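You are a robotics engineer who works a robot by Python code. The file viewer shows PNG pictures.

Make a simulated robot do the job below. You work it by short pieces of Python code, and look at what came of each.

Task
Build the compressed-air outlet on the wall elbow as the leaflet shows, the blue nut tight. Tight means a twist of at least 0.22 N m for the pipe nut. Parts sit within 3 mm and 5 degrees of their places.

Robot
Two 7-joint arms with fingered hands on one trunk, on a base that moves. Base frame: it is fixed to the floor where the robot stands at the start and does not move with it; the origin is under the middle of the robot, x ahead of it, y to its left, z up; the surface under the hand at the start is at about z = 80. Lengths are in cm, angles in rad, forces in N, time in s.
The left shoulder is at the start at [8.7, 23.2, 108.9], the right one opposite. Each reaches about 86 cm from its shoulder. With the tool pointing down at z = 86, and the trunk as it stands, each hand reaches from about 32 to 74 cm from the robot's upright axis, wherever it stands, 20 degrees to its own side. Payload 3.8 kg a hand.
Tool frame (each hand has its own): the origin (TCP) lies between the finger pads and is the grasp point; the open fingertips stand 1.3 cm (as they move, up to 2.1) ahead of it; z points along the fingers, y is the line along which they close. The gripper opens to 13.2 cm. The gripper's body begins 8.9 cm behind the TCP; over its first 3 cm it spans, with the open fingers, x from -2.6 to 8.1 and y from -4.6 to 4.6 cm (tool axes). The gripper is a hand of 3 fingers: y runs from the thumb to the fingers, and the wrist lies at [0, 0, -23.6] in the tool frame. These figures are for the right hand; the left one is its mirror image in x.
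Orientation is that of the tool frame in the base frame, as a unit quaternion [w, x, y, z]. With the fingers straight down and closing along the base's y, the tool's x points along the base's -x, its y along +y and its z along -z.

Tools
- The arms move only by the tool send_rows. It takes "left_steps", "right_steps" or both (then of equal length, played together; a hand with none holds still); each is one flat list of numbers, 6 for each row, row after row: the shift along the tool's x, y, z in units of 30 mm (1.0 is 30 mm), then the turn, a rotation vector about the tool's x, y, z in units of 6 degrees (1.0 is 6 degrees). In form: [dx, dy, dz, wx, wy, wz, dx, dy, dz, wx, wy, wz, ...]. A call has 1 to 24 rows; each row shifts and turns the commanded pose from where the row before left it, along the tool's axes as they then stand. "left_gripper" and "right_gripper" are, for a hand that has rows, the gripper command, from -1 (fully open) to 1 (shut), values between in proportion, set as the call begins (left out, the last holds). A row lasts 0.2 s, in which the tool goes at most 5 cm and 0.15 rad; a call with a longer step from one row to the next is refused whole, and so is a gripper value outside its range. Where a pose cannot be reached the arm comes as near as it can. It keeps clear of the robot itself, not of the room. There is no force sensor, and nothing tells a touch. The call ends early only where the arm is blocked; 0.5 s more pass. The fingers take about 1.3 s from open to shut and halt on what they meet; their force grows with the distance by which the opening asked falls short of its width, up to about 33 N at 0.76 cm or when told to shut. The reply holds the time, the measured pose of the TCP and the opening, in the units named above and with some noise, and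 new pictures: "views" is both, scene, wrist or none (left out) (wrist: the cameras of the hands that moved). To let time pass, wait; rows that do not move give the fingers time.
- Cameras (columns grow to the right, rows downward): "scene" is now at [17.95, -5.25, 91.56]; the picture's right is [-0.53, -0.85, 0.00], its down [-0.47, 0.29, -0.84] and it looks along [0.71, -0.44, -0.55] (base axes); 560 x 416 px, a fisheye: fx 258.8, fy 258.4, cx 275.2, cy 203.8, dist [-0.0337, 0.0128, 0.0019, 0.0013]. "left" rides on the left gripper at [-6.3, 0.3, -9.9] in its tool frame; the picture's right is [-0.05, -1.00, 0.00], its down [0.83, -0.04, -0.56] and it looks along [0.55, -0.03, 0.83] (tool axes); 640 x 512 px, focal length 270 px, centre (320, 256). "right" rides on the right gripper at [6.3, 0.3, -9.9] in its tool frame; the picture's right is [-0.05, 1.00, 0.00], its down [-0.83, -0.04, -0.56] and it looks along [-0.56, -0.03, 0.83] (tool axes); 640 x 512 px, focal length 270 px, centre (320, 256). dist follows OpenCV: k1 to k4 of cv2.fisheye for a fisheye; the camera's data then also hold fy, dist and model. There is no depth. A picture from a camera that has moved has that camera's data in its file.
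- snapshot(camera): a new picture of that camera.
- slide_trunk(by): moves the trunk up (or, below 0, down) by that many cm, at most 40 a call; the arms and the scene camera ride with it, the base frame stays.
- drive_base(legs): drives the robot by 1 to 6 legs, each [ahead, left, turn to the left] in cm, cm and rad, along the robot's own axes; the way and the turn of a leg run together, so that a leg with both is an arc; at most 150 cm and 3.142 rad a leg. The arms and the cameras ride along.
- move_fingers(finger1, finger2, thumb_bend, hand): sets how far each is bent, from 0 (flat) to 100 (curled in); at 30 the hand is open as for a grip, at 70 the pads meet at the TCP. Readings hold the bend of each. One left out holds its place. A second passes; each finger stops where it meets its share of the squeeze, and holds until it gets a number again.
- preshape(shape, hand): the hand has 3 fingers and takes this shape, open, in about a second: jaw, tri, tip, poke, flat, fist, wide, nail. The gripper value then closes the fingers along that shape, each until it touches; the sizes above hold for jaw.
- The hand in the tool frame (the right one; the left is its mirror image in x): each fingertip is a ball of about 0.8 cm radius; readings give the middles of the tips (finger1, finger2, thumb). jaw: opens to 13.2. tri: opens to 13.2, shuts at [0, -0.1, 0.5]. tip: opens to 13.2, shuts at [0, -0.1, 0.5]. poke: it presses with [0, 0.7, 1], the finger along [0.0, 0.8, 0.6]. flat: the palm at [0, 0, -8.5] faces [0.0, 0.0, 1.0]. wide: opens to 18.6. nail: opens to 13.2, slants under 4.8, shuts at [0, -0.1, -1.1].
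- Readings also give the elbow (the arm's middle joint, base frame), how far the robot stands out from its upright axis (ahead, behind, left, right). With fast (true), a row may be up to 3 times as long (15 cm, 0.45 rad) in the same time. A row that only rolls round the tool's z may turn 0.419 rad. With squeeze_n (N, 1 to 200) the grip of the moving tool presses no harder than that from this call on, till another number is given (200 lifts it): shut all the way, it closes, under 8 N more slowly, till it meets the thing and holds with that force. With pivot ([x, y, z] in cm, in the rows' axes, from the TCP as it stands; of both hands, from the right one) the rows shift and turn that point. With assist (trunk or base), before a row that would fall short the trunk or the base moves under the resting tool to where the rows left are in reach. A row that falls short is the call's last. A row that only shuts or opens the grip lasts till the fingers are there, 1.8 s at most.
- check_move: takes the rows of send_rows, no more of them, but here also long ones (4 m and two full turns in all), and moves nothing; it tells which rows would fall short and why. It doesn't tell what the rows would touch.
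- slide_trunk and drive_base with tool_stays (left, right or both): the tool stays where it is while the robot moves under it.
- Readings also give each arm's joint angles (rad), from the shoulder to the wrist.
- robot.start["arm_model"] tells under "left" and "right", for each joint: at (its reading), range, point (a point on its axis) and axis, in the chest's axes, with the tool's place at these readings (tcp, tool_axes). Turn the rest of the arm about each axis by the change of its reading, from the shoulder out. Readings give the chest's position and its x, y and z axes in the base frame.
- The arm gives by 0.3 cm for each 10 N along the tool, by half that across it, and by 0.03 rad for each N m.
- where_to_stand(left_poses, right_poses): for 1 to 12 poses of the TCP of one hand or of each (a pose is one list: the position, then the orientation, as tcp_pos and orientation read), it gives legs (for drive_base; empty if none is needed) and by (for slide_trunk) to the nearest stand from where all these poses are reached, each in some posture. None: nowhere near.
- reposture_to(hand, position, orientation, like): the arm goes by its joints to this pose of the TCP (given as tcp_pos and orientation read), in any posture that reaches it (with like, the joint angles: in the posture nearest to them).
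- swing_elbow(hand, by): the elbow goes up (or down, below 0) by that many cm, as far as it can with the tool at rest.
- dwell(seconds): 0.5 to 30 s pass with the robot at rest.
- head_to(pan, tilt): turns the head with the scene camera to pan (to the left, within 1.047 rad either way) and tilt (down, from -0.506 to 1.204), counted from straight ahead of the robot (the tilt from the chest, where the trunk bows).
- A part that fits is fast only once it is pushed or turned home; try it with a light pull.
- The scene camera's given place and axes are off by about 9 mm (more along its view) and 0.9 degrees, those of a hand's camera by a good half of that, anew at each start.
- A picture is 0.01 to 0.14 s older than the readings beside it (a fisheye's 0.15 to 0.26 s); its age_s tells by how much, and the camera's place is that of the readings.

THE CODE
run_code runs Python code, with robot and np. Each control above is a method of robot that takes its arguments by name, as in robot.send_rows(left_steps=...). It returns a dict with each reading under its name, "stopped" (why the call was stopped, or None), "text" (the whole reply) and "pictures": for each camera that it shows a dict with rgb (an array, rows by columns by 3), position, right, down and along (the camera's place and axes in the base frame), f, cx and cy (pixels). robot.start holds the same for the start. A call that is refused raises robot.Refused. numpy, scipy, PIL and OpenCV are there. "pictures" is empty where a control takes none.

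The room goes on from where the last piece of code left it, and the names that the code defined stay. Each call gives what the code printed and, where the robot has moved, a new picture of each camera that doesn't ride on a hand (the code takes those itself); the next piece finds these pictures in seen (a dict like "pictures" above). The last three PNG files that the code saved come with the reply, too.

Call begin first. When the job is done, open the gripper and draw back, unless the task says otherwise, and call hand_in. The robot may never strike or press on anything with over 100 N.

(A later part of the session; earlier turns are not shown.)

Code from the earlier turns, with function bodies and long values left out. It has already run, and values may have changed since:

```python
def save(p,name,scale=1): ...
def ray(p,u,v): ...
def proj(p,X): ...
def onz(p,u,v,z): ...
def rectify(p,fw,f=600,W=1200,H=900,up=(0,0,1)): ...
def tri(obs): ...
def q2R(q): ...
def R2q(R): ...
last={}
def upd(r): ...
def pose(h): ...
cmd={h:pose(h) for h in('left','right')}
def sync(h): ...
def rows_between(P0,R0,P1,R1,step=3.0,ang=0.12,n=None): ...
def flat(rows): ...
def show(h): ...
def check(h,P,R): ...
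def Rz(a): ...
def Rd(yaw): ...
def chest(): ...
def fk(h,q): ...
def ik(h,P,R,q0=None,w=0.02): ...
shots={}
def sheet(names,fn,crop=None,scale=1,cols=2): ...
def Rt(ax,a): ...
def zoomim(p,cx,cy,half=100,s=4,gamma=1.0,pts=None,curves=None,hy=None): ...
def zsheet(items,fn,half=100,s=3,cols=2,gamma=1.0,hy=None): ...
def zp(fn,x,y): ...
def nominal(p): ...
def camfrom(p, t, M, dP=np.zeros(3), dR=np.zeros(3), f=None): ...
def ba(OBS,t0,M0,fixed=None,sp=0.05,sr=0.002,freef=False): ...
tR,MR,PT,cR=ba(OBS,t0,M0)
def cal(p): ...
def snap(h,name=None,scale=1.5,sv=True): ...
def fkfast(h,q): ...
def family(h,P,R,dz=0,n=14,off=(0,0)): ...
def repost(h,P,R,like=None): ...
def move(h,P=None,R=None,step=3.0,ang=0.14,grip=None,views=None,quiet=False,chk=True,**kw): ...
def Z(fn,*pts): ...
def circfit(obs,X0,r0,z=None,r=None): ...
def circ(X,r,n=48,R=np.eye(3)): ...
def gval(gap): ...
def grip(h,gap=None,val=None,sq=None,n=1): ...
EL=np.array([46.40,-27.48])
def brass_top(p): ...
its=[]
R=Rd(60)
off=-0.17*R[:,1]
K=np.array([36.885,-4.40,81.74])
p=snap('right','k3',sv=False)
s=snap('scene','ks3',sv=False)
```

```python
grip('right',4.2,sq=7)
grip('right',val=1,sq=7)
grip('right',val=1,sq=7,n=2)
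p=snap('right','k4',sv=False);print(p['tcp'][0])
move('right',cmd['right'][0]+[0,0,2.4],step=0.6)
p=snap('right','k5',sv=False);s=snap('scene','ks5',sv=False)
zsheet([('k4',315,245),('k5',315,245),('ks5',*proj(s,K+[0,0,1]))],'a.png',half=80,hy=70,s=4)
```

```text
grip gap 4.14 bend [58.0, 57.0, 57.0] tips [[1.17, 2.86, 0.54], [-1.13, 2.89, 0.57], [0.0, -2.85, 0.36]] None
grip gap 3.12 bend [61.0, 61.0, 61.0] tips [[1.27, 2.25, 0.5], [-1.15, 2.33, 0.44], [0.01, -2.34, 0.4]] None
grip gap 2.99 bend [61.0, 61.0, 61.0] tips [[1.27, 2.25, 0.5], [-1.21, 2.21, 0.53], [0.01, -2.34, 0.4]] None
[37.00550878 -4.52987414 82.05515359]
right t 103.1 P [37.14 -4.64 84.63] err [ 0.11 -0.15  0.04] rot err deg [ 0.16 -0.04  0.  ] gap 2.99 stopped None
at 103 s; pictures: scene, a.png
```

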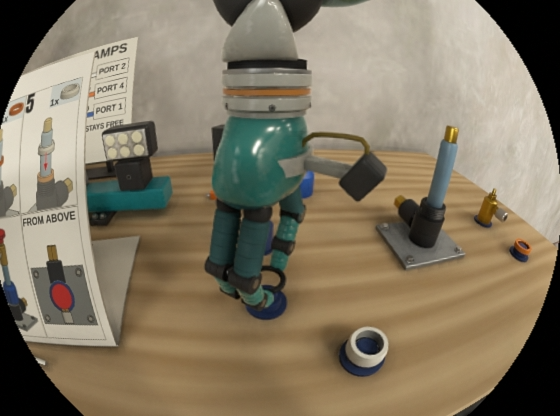

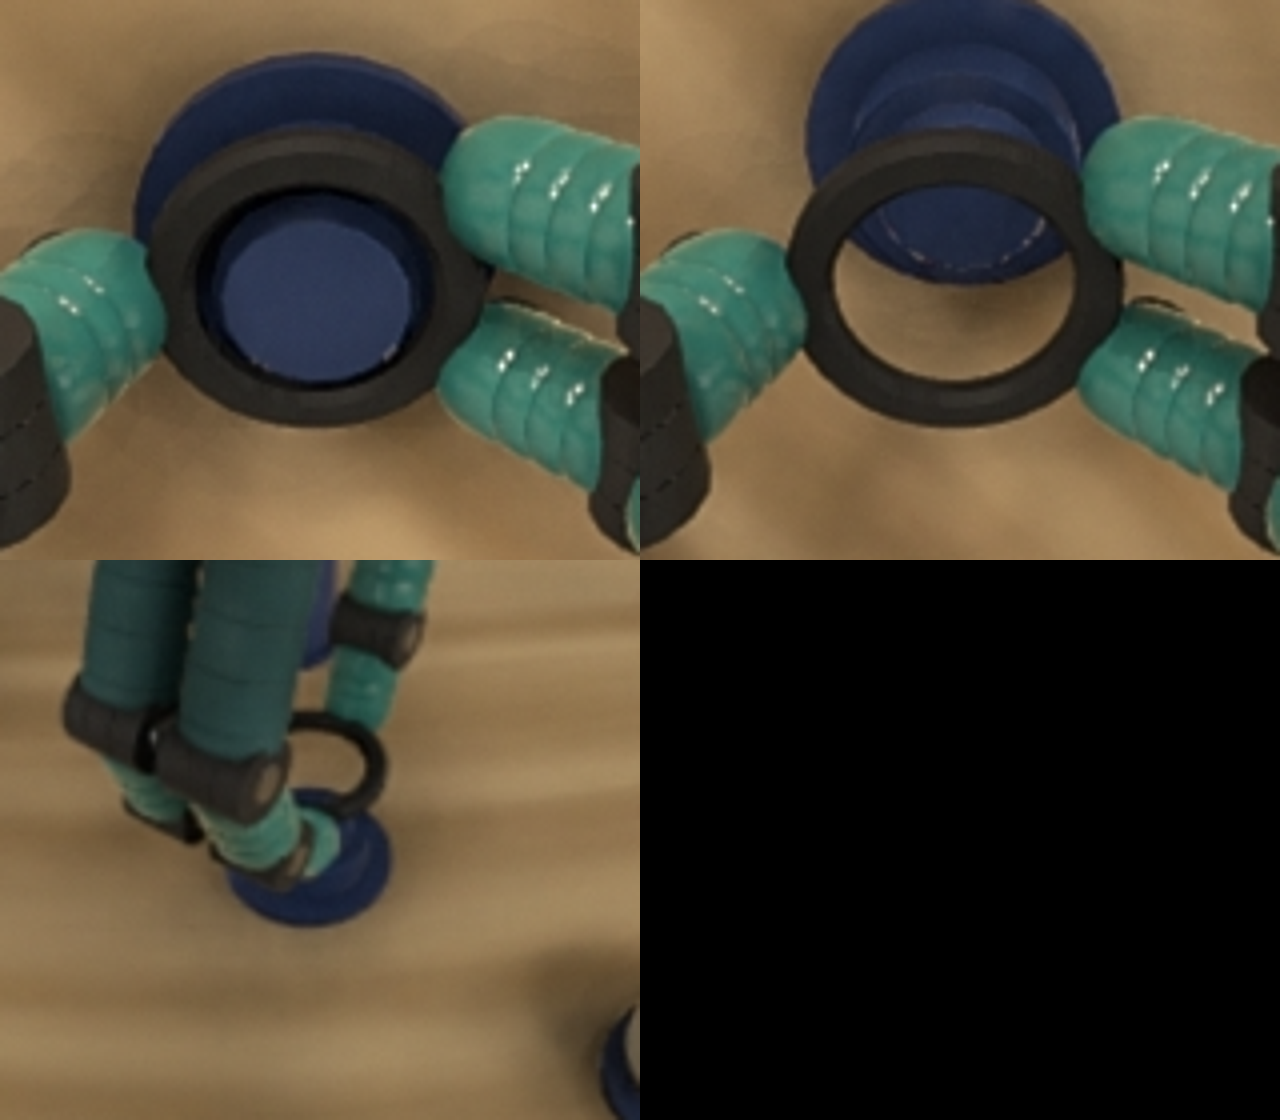

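```python
PT_TOP=np.array([46.36,-27.50,97.86])
move('right',[cmd['right'][0][0],cmd['right'][0][1],102],step=3)
robot.head_to(pan=-0.55,tilt=0.15)
move('right',np.r_[PT_TOP[:2],102]+off,step=3)
move('right',np.r_[PT_TOP[:2],97.3+1.4]+off,step=1.5)
p=snap('right','k6',sv=False);s=snap('scene','ks6',sv=False)
zsheet([('k6',315,245),('ks6',272,225)],'a.png',half=60,hy=60,s=6)
```

```text
right t 104.8 P [ 37.02  -4.41 102.07] err [-0.01  0.08  0.07] rot err deg [ 0.16 -0.04  0.  ] gap 2.99 stopped None
right t 108.5 P [ 46.43 -27.53 102.03] err [-0.08  0.05  0.03] rot err deg [ 0.16 -0.04  0.  ] gap 3.0 stopped None
right t 109.6 P [ 46.46 -27.58  98.7 ] err [-0.05  0.01  0.  ] rot err deg [0. 0. 0.] gap 3.0 stopped None
at 110 s; pictures: scene, a.png
```

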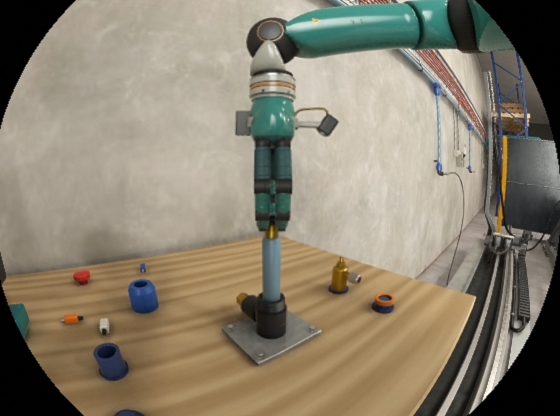

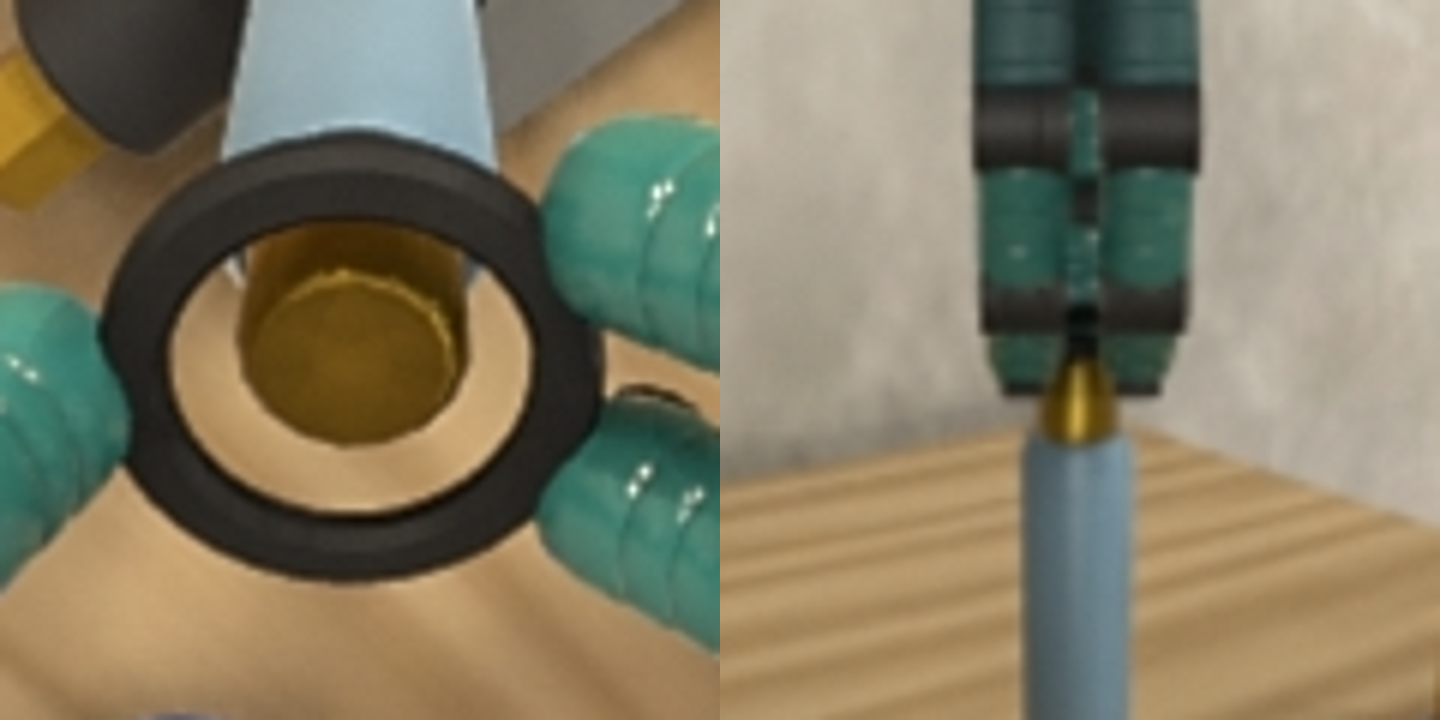

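```python
P,Rr=p['tcp'];print(P)
ringc=P+Rr@[-0.04,0.17,0.31];print(ringc)
zsheet([('k6',315,245,dict(curves=[proj(p,circ(ringc,1.83)),proj(p,circ(PT_TOP,0.75)),proj(p,circ(PT_TOP-[0,0,2.2],1.22))])),('k6',315,160,dict(curves=[proj(p,circ(np.r_[EL,86.9],1.85))],pts=[proj(p,PT[k]) for k in 'ABCDabcd']))],'a.png',half=80,hy=80,s=5,gamma=0.7)
```

```text
[ 46.45341707 -27.54763846  98.76061674]
[ 46.32591769 -27.4278999   98.45076745]
at 110 s; pictures: a.png
```

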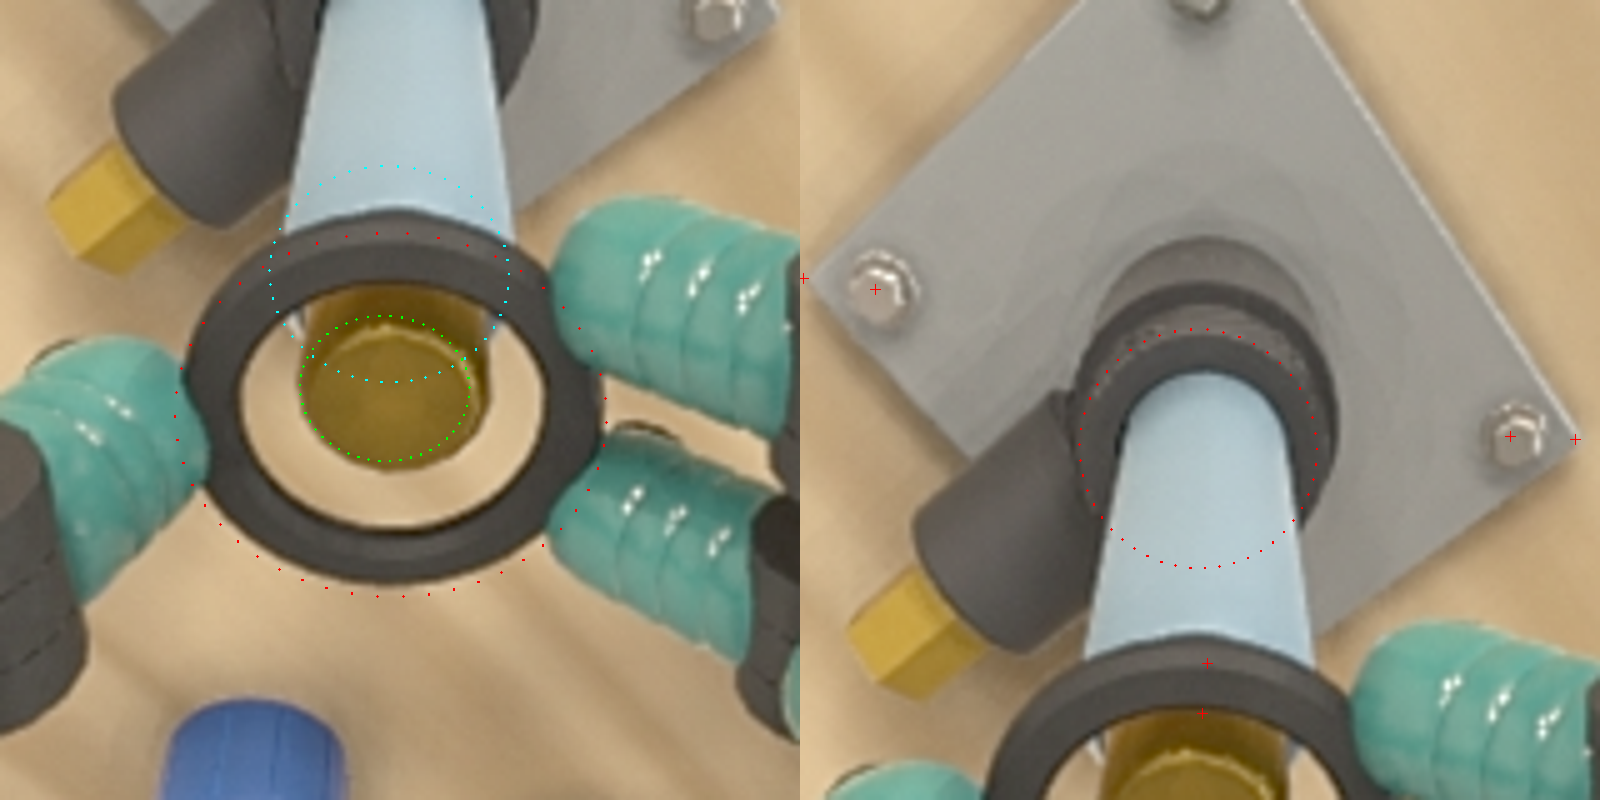

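```python
move('right',cmd['right'][0]-0.1*R[:,0]+[0,0,-2.0],step=0.7)
p=snap('right','k7',sv=False);s=snap('scene','ks7',sv=False)
zsheet([('k7',315,245),('ks7',272,235)],'a.png',half=60,hy=60,s=6,gamma=0.8)
```

```text
right t 110.6 P [ 46.63 -27.55  96.64] err [ 0.07 -0.05 -0.06] rot err deg [0. 0. 0.] gap 3.0 stopped None
at 111 s; pictures: scene, a.png
```

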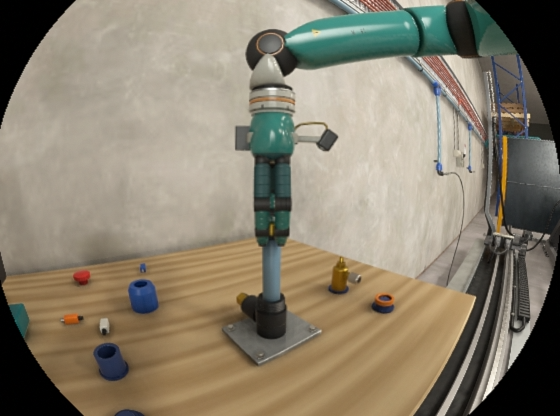

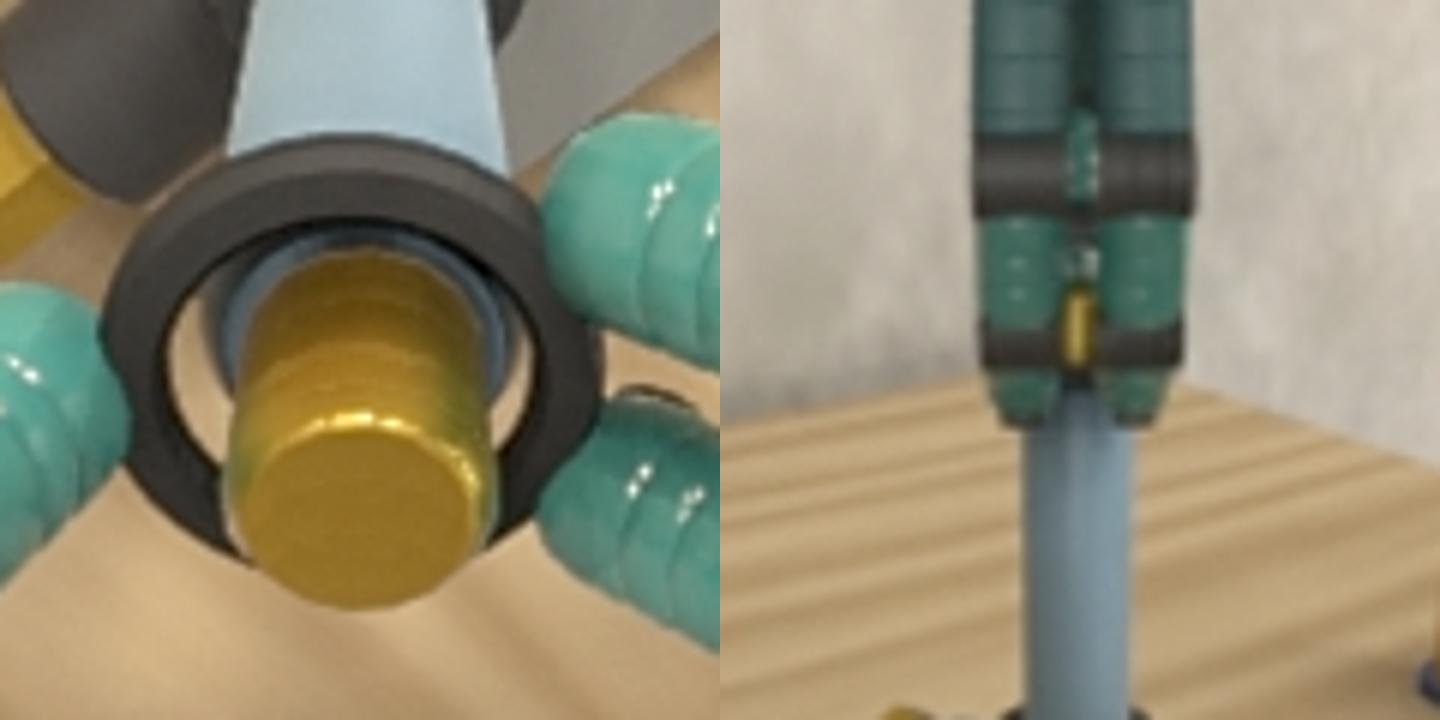

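```python
move('right',cmd['right'][0]+0.07*R[:,1]+[0,0,-0.2],step=0.7)
move('right',cmd['right'][0]+[0,0,-1.6],step=0.4)
p=snap('right','k8',sv=False);s=snap('scene','ks8',sv=False)
zsheet([('k8',315,260),('ks8',272,245)],'a.png',half=70,hy=70,s=5,gamma=0.8)
```

```text
right t 111.3 P [ 46.48 -27.37  96.62] err [-0.02  0.09  0.12] rot err deg [ 0.16 -0.04  0.  ] gap 3.0 stopped None
right t 112.4 P [ 46.44 -27.53  94.89] err [-0.06 -0.07 -0.01] rot err deg [0. 0. 0.] gap 3.0 stopped None
at 112 s; pictures: scene, a.png
```

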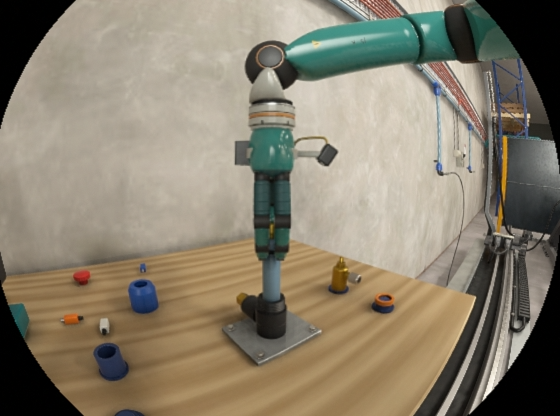

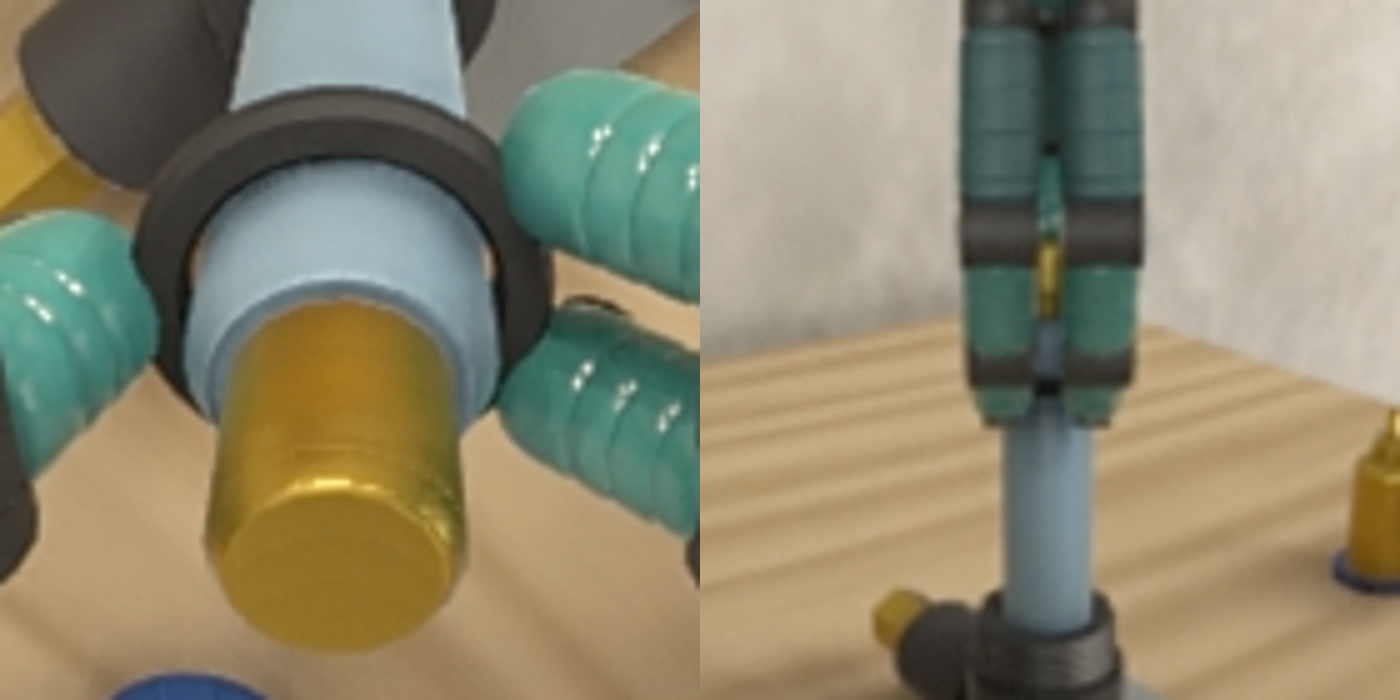

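```python
C=cmd['right'][0]-off  # ring centre line
print(C)
R=Rd(150);off=-0.17*R[:,1]
move('right',np.r_[C[:2],94.0]+off,R)
move('right',np.r_[EL,90.6]+off,R,step=0.8)
p=snap('right','k9',sv=False);s=snap('scene','ks9',sv=False)
zsheet([('k9',315,260),('ks9',272,255)],'a.png',half=70,hy=80,s=5,gamma=0.8)
```

```text
[ 46.34937822 -27.37839746  94.9       ]
right t 115.3 P [ 46.51 -27.32  94.02] err [ 0.08 -0.09  0.02] rot err deg [0.03 0.11 0.09] gap 3.0 stopped None
right t 116.6 P [ 46.47 -27.4   90.57] err [-0.02 -0.07 -0.03] rot err deg [-0.08  0.14 -0.13] gap 3.0 stopped None
at 117 s; pictures: scene, a.png
```

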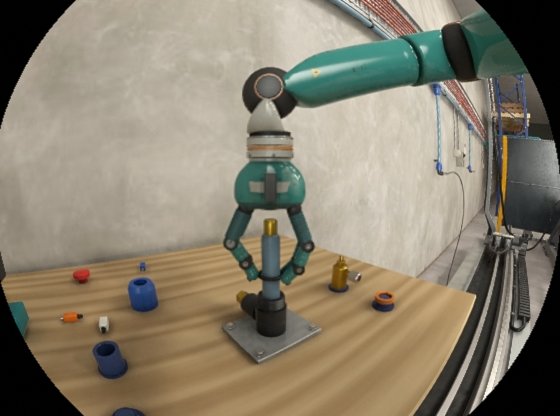

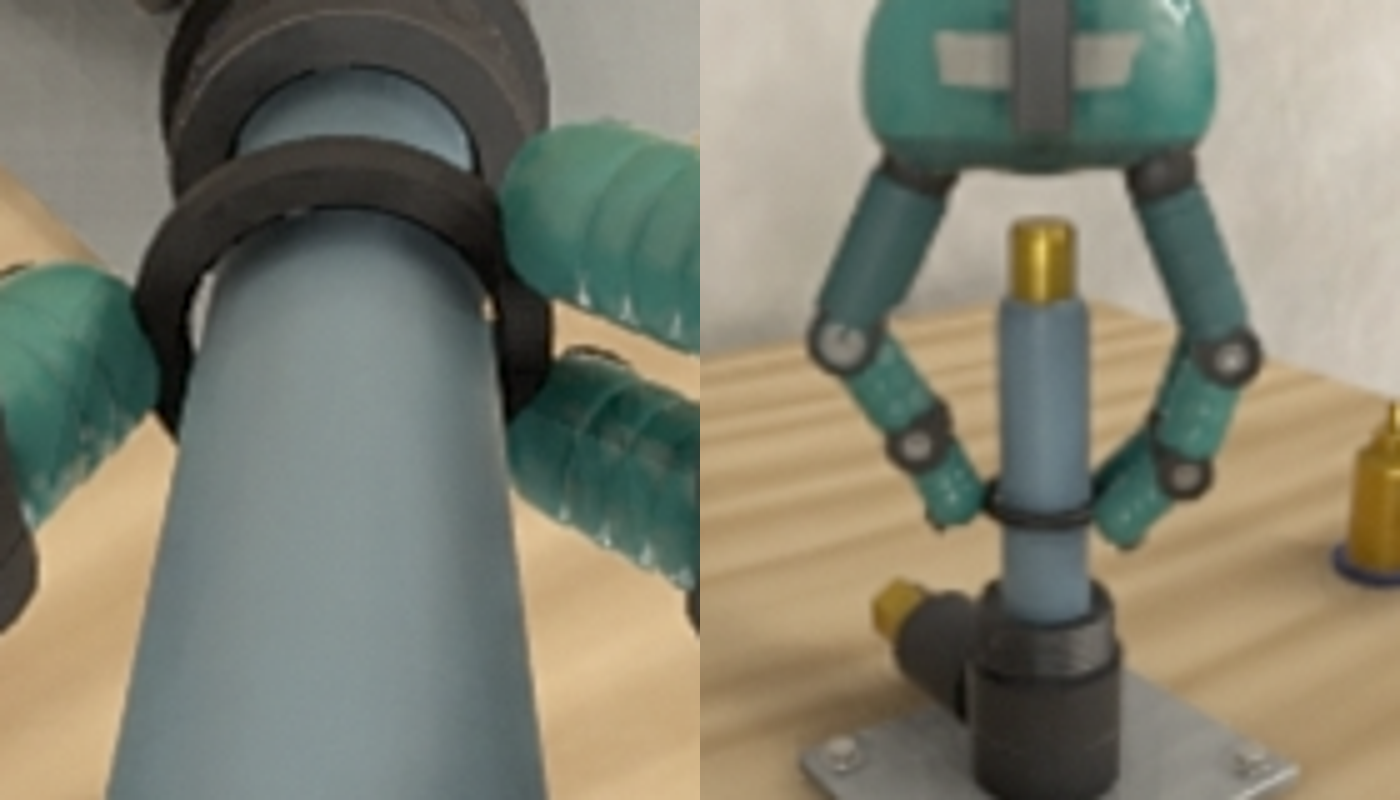

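```python
move('right',np.r_[EL,89.9]+off,R,step=0.7)
grip('right',5.5,n=3)
p=snap('right','k9',sv=False);s=snap('scene','ks9',sv=False)
zsheet([('k9',315,230),('ks9',272,285)],'a.png',half=70,hy=70,s=5,gamma=0.7)
move('right',np.r_[EL,103]+off,R,step=2.5)
```

```text
right t 117.3 P [ 46.51 -27.35  89.83] err [ 0.02 -0.02 -0.07] rot err deg [ 0.03  0.11 -0.13] gap 3.0 stopped None
grip gap 5.39 bend [54.0, 53.0, 54.0] tips [[1.2, 3.54, 0.48], [-1.27, 3.54, 0.58], [0.01, -3.61, 0.45]] None
right t 120.8 P [ 46.54 -27.5  102.85] err [ 0.05 -0.17 -0.15] rot err deg [ 0.03  0.11 -0.13] gap 5.4 stopped None
at 121 s; pictures: scene, a.png
```

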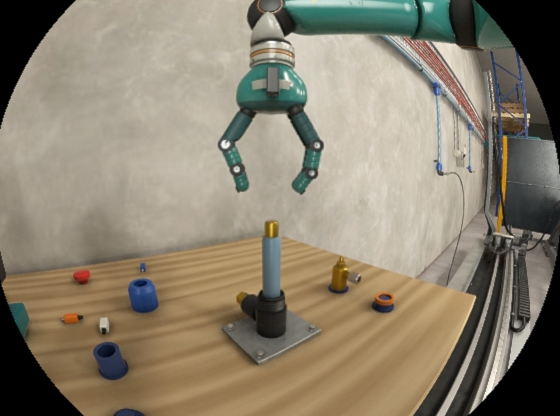

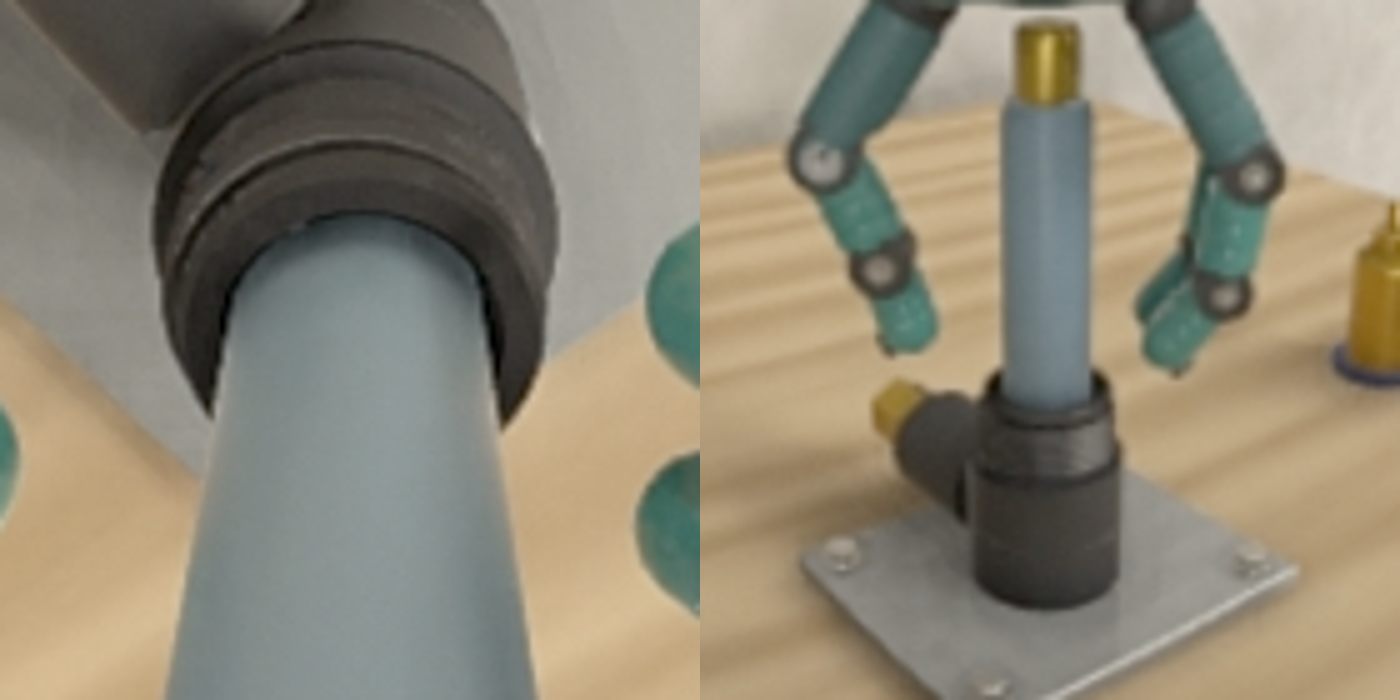

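```python
O0=tri([(shots['t2'],530,74),(shots['e0'],92,128),(shots['e4'],249,340)]);print(O0)
O0=O0[0]
move('right',[O0[0],O0[1],103],Rd(150))
move('right',[O0[0],O0[1],88],Rd(170));snap('right','o0',sv=False)
move('right',[O0[0],O0[1],87],Rd(90));snap('right','o1',sv=False)
move('right',[O0[0]-1,O0[1],87],Rd(10));snap('right','o2',sv=False)
zsheet([(n,*proj(shots[n],O0)) for n in['o0','o1','o2','e0']],'a.png',half=52,s=6)
save(shots['o2'],'b.png',2)
```

```text
(array([ 40.72555862, -48.23318146,  81.71541372]), [array([ 0.4, -0.2]), array([0.6, 0.1]), array([-0.1,  0.1])])
right t 122.9 P [ 40.82 -48.21 102.92] err [ 0.09  0.02 -0.08] rot err deg [ 0.03  0.11 -0.02] gap 5.4 stopped None
right t 124.3 P [ 40.81 -48.18  87.86] err [ 0.08  0.05 -0.14] rot err deg [ 0.11 -0.01 -0.1 ] gap 5.4 stopped None
right t 126.7 P [ 40.83 -48.34  86.99] err [ 0.1  -0.11 -0.01] rot err deg [-0.08 -0.08  0.  ] gap 5.4 stopped None
right t 129.0 P [ 39.8  -48.23  87.05] err [0.07 0.   0.05] rot err deg [ 0.11  0.01 -0.24] gap 5.4 stopped None
at 129 s; pictures: scene, a.png, b.png
```

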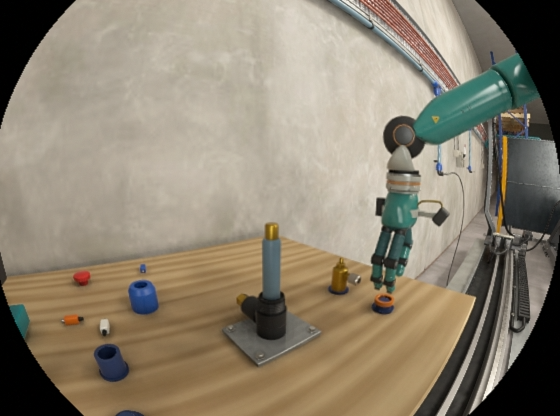

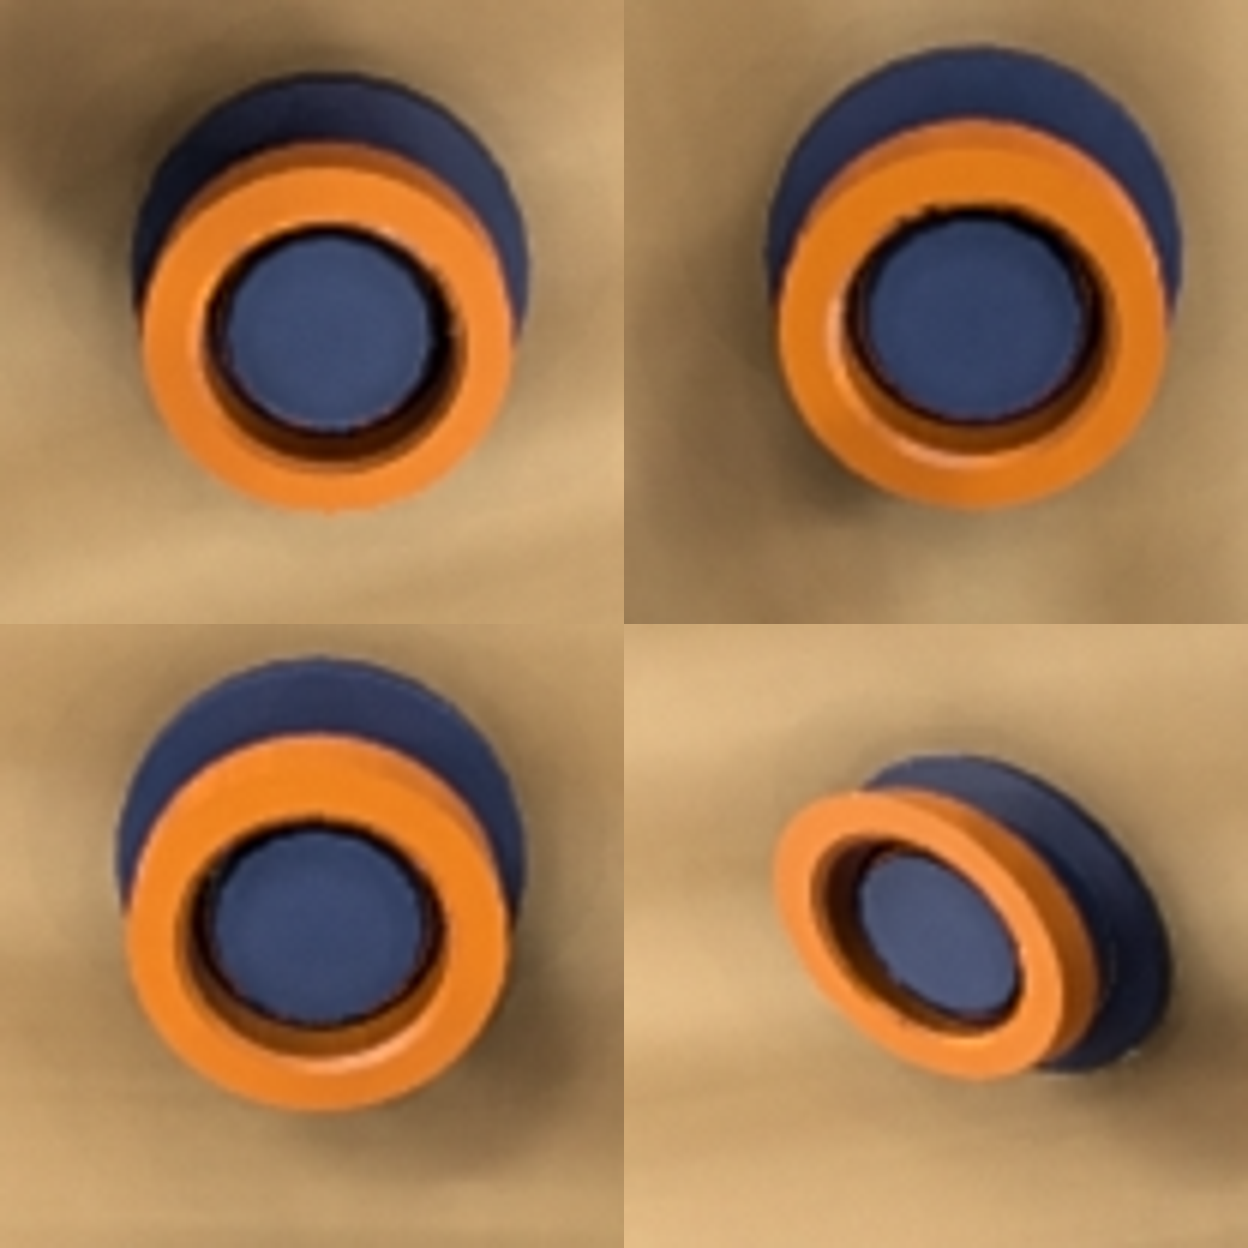

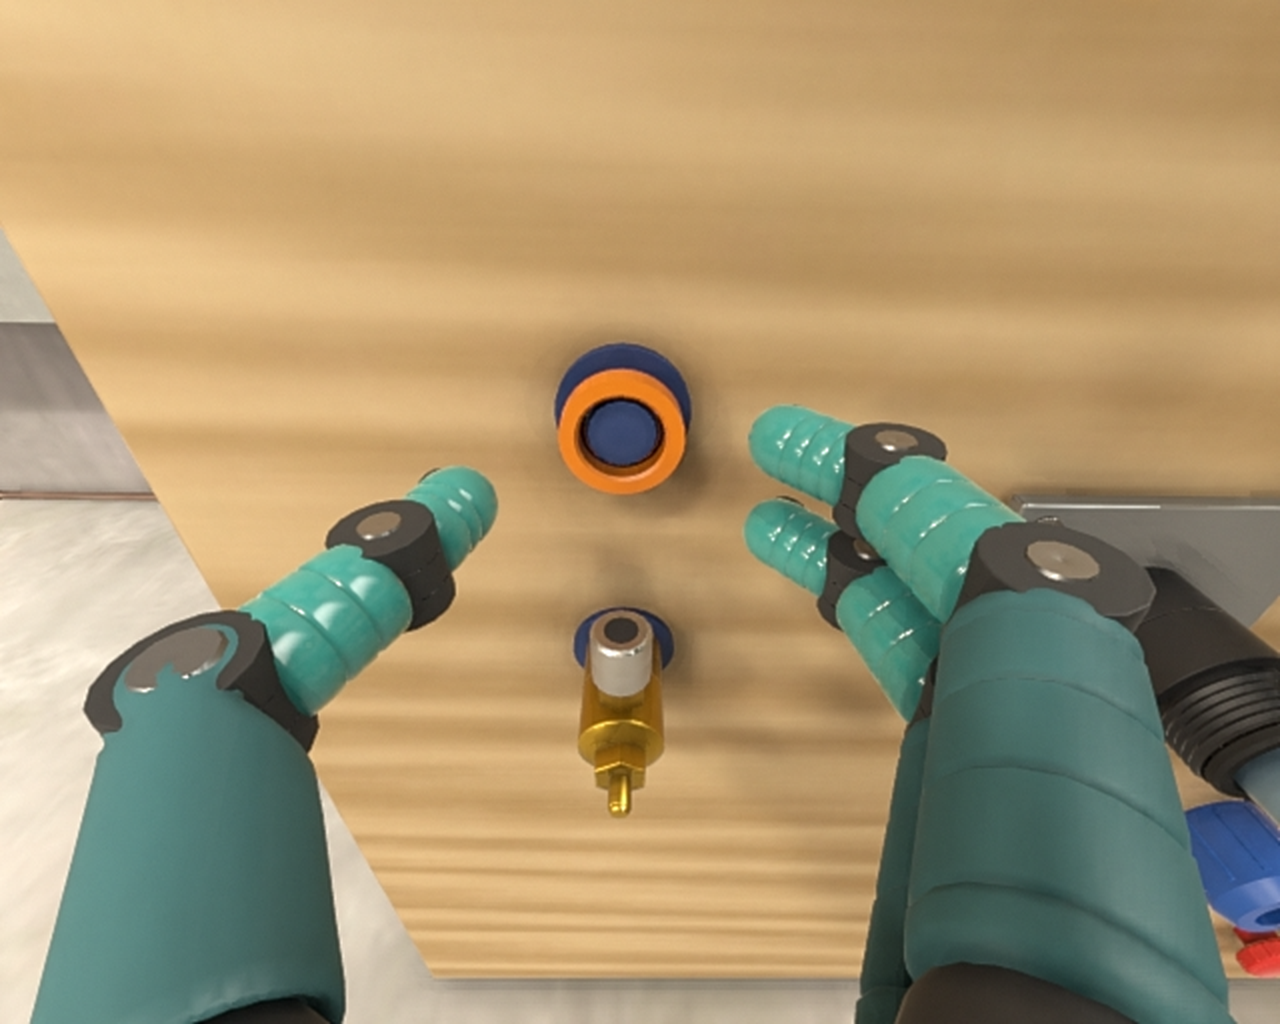

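```python
ot=circfit(Z('a.png',(328,166),(141,340),(515,342),(328,513),(195,462),(462,462),(975,148),(779,330),(1168,330),(972,508),(835,456),(1110,456),(126,938),(510,938),(318,1111),(183,1062),(453,1062),(773,875),(975,1080),(1062,995),(860,792)),O0,1.9)
ob=circfit(Z('a.png',(328,141),(215,180),(440,182),(975,118),(855,160),(1095,160),(320,732),(205,772),(435,772),(1098,975),(1030,848)),O0,1.9,r=ot[3])
base=circfit(Z('a.png',(332,71),(132,260),(531,260),(975,45),(766,245),(1184,245),(321,657),(115,855),(526,855),(1172,975),(950,755)),O0,2.2)
```

```text
circle [ 40.551 -48.228  82.189   1.856] rms 0.079
circle [ 40.537 -48.198  81.421   1.856] rms 0.056
circle [ 40.534 -48.242  80.054   2.174] rms 0.088
at 129 s; pictures: none, as the robot has not moved
```

```python
R=Rd(60);off=-0.17*R[:,1]
O=np.array([40.55,-48.22,81.82])
move('right',O+off+[0,0,3.5],R)
move('right',O+off+[0,0,0.47],R,step=1)
p=snap('right','o3',sv=False);print(p['tcp'][0])
zsheet([('o3',315,245,dict(curves=[proj(p,circ(O+[0,0,.37],1.856)),proj(p,circ(O-[0,0,.37],1.856))]))],'a.png',half=110,hy=80,s=5,cols=1)
```

```text
right t 130.8 P [ 40.87 -48.28  85.28] err [ 0.17  0.02 -0.04] rot err deg [-0.02  0.26  0.  ] gap 5.4 stopped None
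right t 132.1 P [ 40.53 -48.28  82.26] err [-0.17  0.02 -0.03] rot err deg [ 0.04  0.16 -0.16] gap 5.4 stopped None
[ 40.61828228 -48.26072795  82.31072242]
at 132 s; pictures: scene, a.png
```

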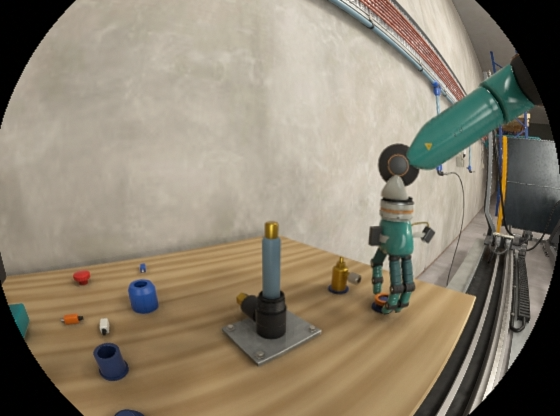

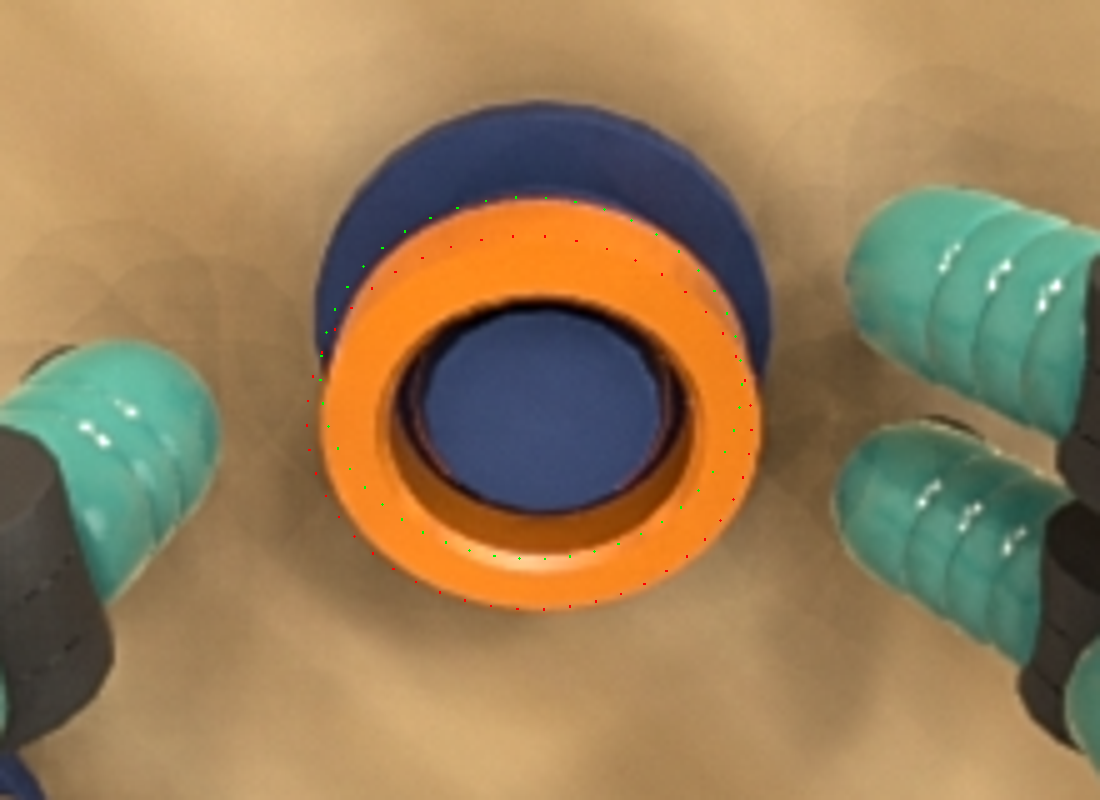

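```python
grip('right',4.3,sq=7)
grip('right',val=1,sq=7)
grip('right',val=1,sq=7,n=2)
snap('right','o4',sv=False)
move('right',cmd['right'][0]+[0,0,2.4],step=0.6)
snap('right','o5',sv=False)
assert last['right_finger_gap']>2.5
move('right',[cmd['right'][0][0],cmd['right'][0][1],102],step=3)
AX=np.array([46.36,-27.42])
move('right',np.r_[AX,102]+off,step=3)
move('right',np.r_[AX,99.0]+off,step=1.5)
p=snap('right','o6',sv=False);s=snap('scene','os6',sv=False)
zsheet([('o4',315,245),('o5',315,245),('o6',315,245),('os6',272,225)],'a.png',half=60,hy=60,s=5)
```

```text
grip gap 4.19 bend [57.0, 57.0, 58.0] tips [[1.21, 2.86, 0.5], [-1.17, 2.93, 0.5], [0.06, -2.91, 0.33]] None
grip gap 3.12 bend [61.0, 61.0, 61.0] tips [[1.19, 2.36, 0.48], [-1.16, 2.31, 0.46], [0.05, -2.28, 0.35]] None
grip gap 3.07 bend [61.0, 61.0, 61.0] tips [[1.19, 2.36, 0.48], [-1.28, 2.25, 0.52], [0.05, -2.28, 0.35]] None
right t 135.8 P [ 40.8  -48.37  84.57] err [ 0.1  -0.06 -0.12] rot err deg [ 0.    0.   -0.16] gap 3.07 stopped None
right t 137.5 P [ 40.63 -48.43 101.86] err [-0.07 -0.12 -0.14] rot err deg [ 0.04  0.16 -0.16] gap 3.07 stopped None
right t 139.7 P [ 46.3  -27.49 102.22] err [-0.21  0.02  0.22] rot err deg [-0.06  0.1  -0.16] gap 3.06 stopped None
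right t 140.6 P [ 46.43 -27.45  98.94] err [-0.08  0.06 -0.06] rot err deg [ 0.04  0.16 -0.16] gap 3.06 stopped None
at 141 s; pictures: scene, a.png
```

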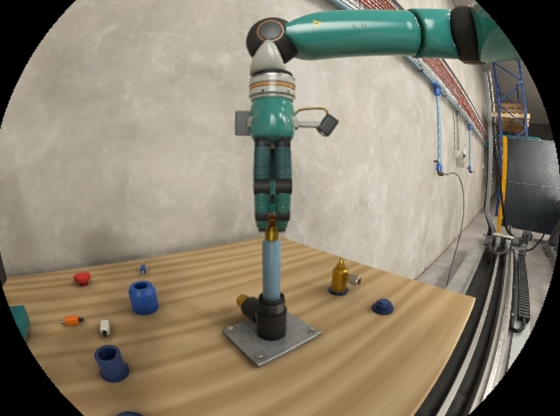

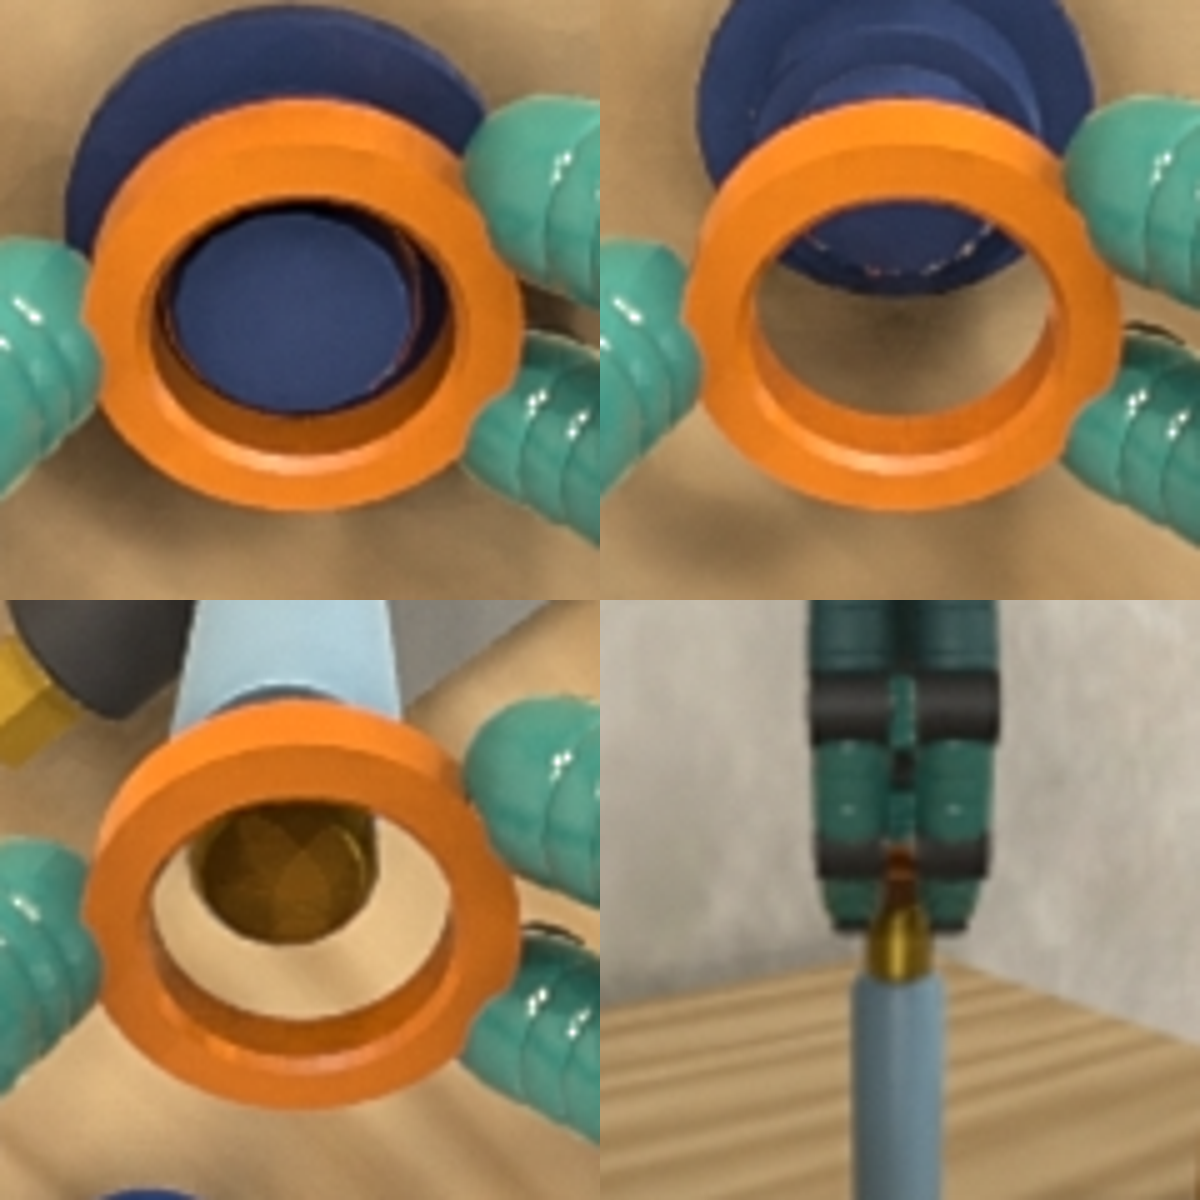

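```python
move('right',cmd['right'][0]-0.13*R[:,1]+[0,0,-2.1],step=0.7)
p=snap('right','o7',sv=False);s=snap('scene','os7',sv=False)
zsheet([('o7',315,245),('os7',272,235)],'a.png',half=60,hy=60,s=6)
```

```text
right t 141.9 P [ 46.66 -27.63  96.89] err [ 0.04 -0.06 -0.01] rot err deg [ 0.04  0.16 -0.16] gap 3.06 stopped None
at 142 s; pictures: scene, a.png
```

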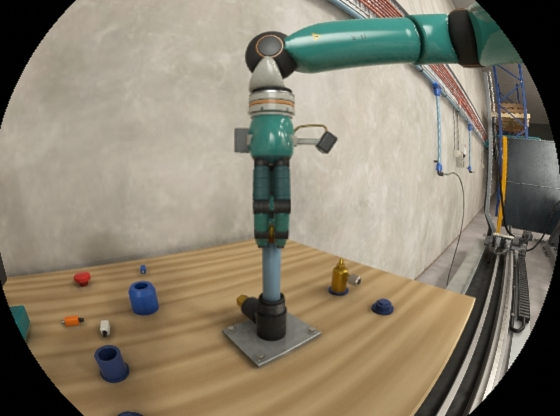

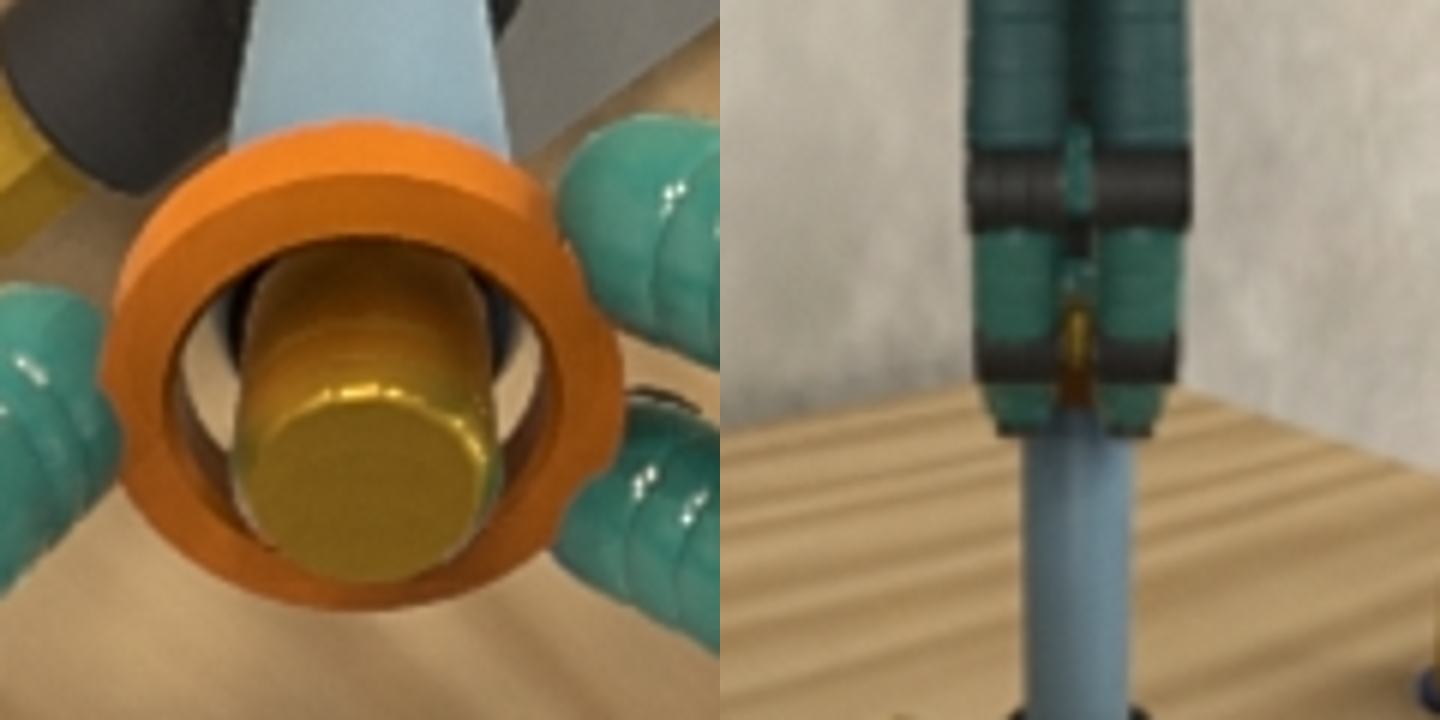

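```python
move('right',cmd['right'][0]+0.05*R[:,1]+0.04*R[:,0]+[0,0,-0.2],step=0.7)
move('right',cmd['right'][0]+[0,0,-1.8],step=0.4)
p=snap('right','o8',sv=False)
zsheet([('o8',315,260)],'a.png',half=70,hy=70,s=5,cols=1)
```

```text
right t 142.4 P [ 46.62 -27.57  96.63] err [ 0.06  0.01 -0.07] rot err deg [ 0.04  0.16 -0.16] gap 3.1 stopped None
right t 143.7 P [ 46.58 -27.53  95.02] err [0.02 0.05 0.12] rot err deg [ 0.04  0.16 -0.16] gap 3.1 stopped None
at 144 s; pictures: scene, a.png
```

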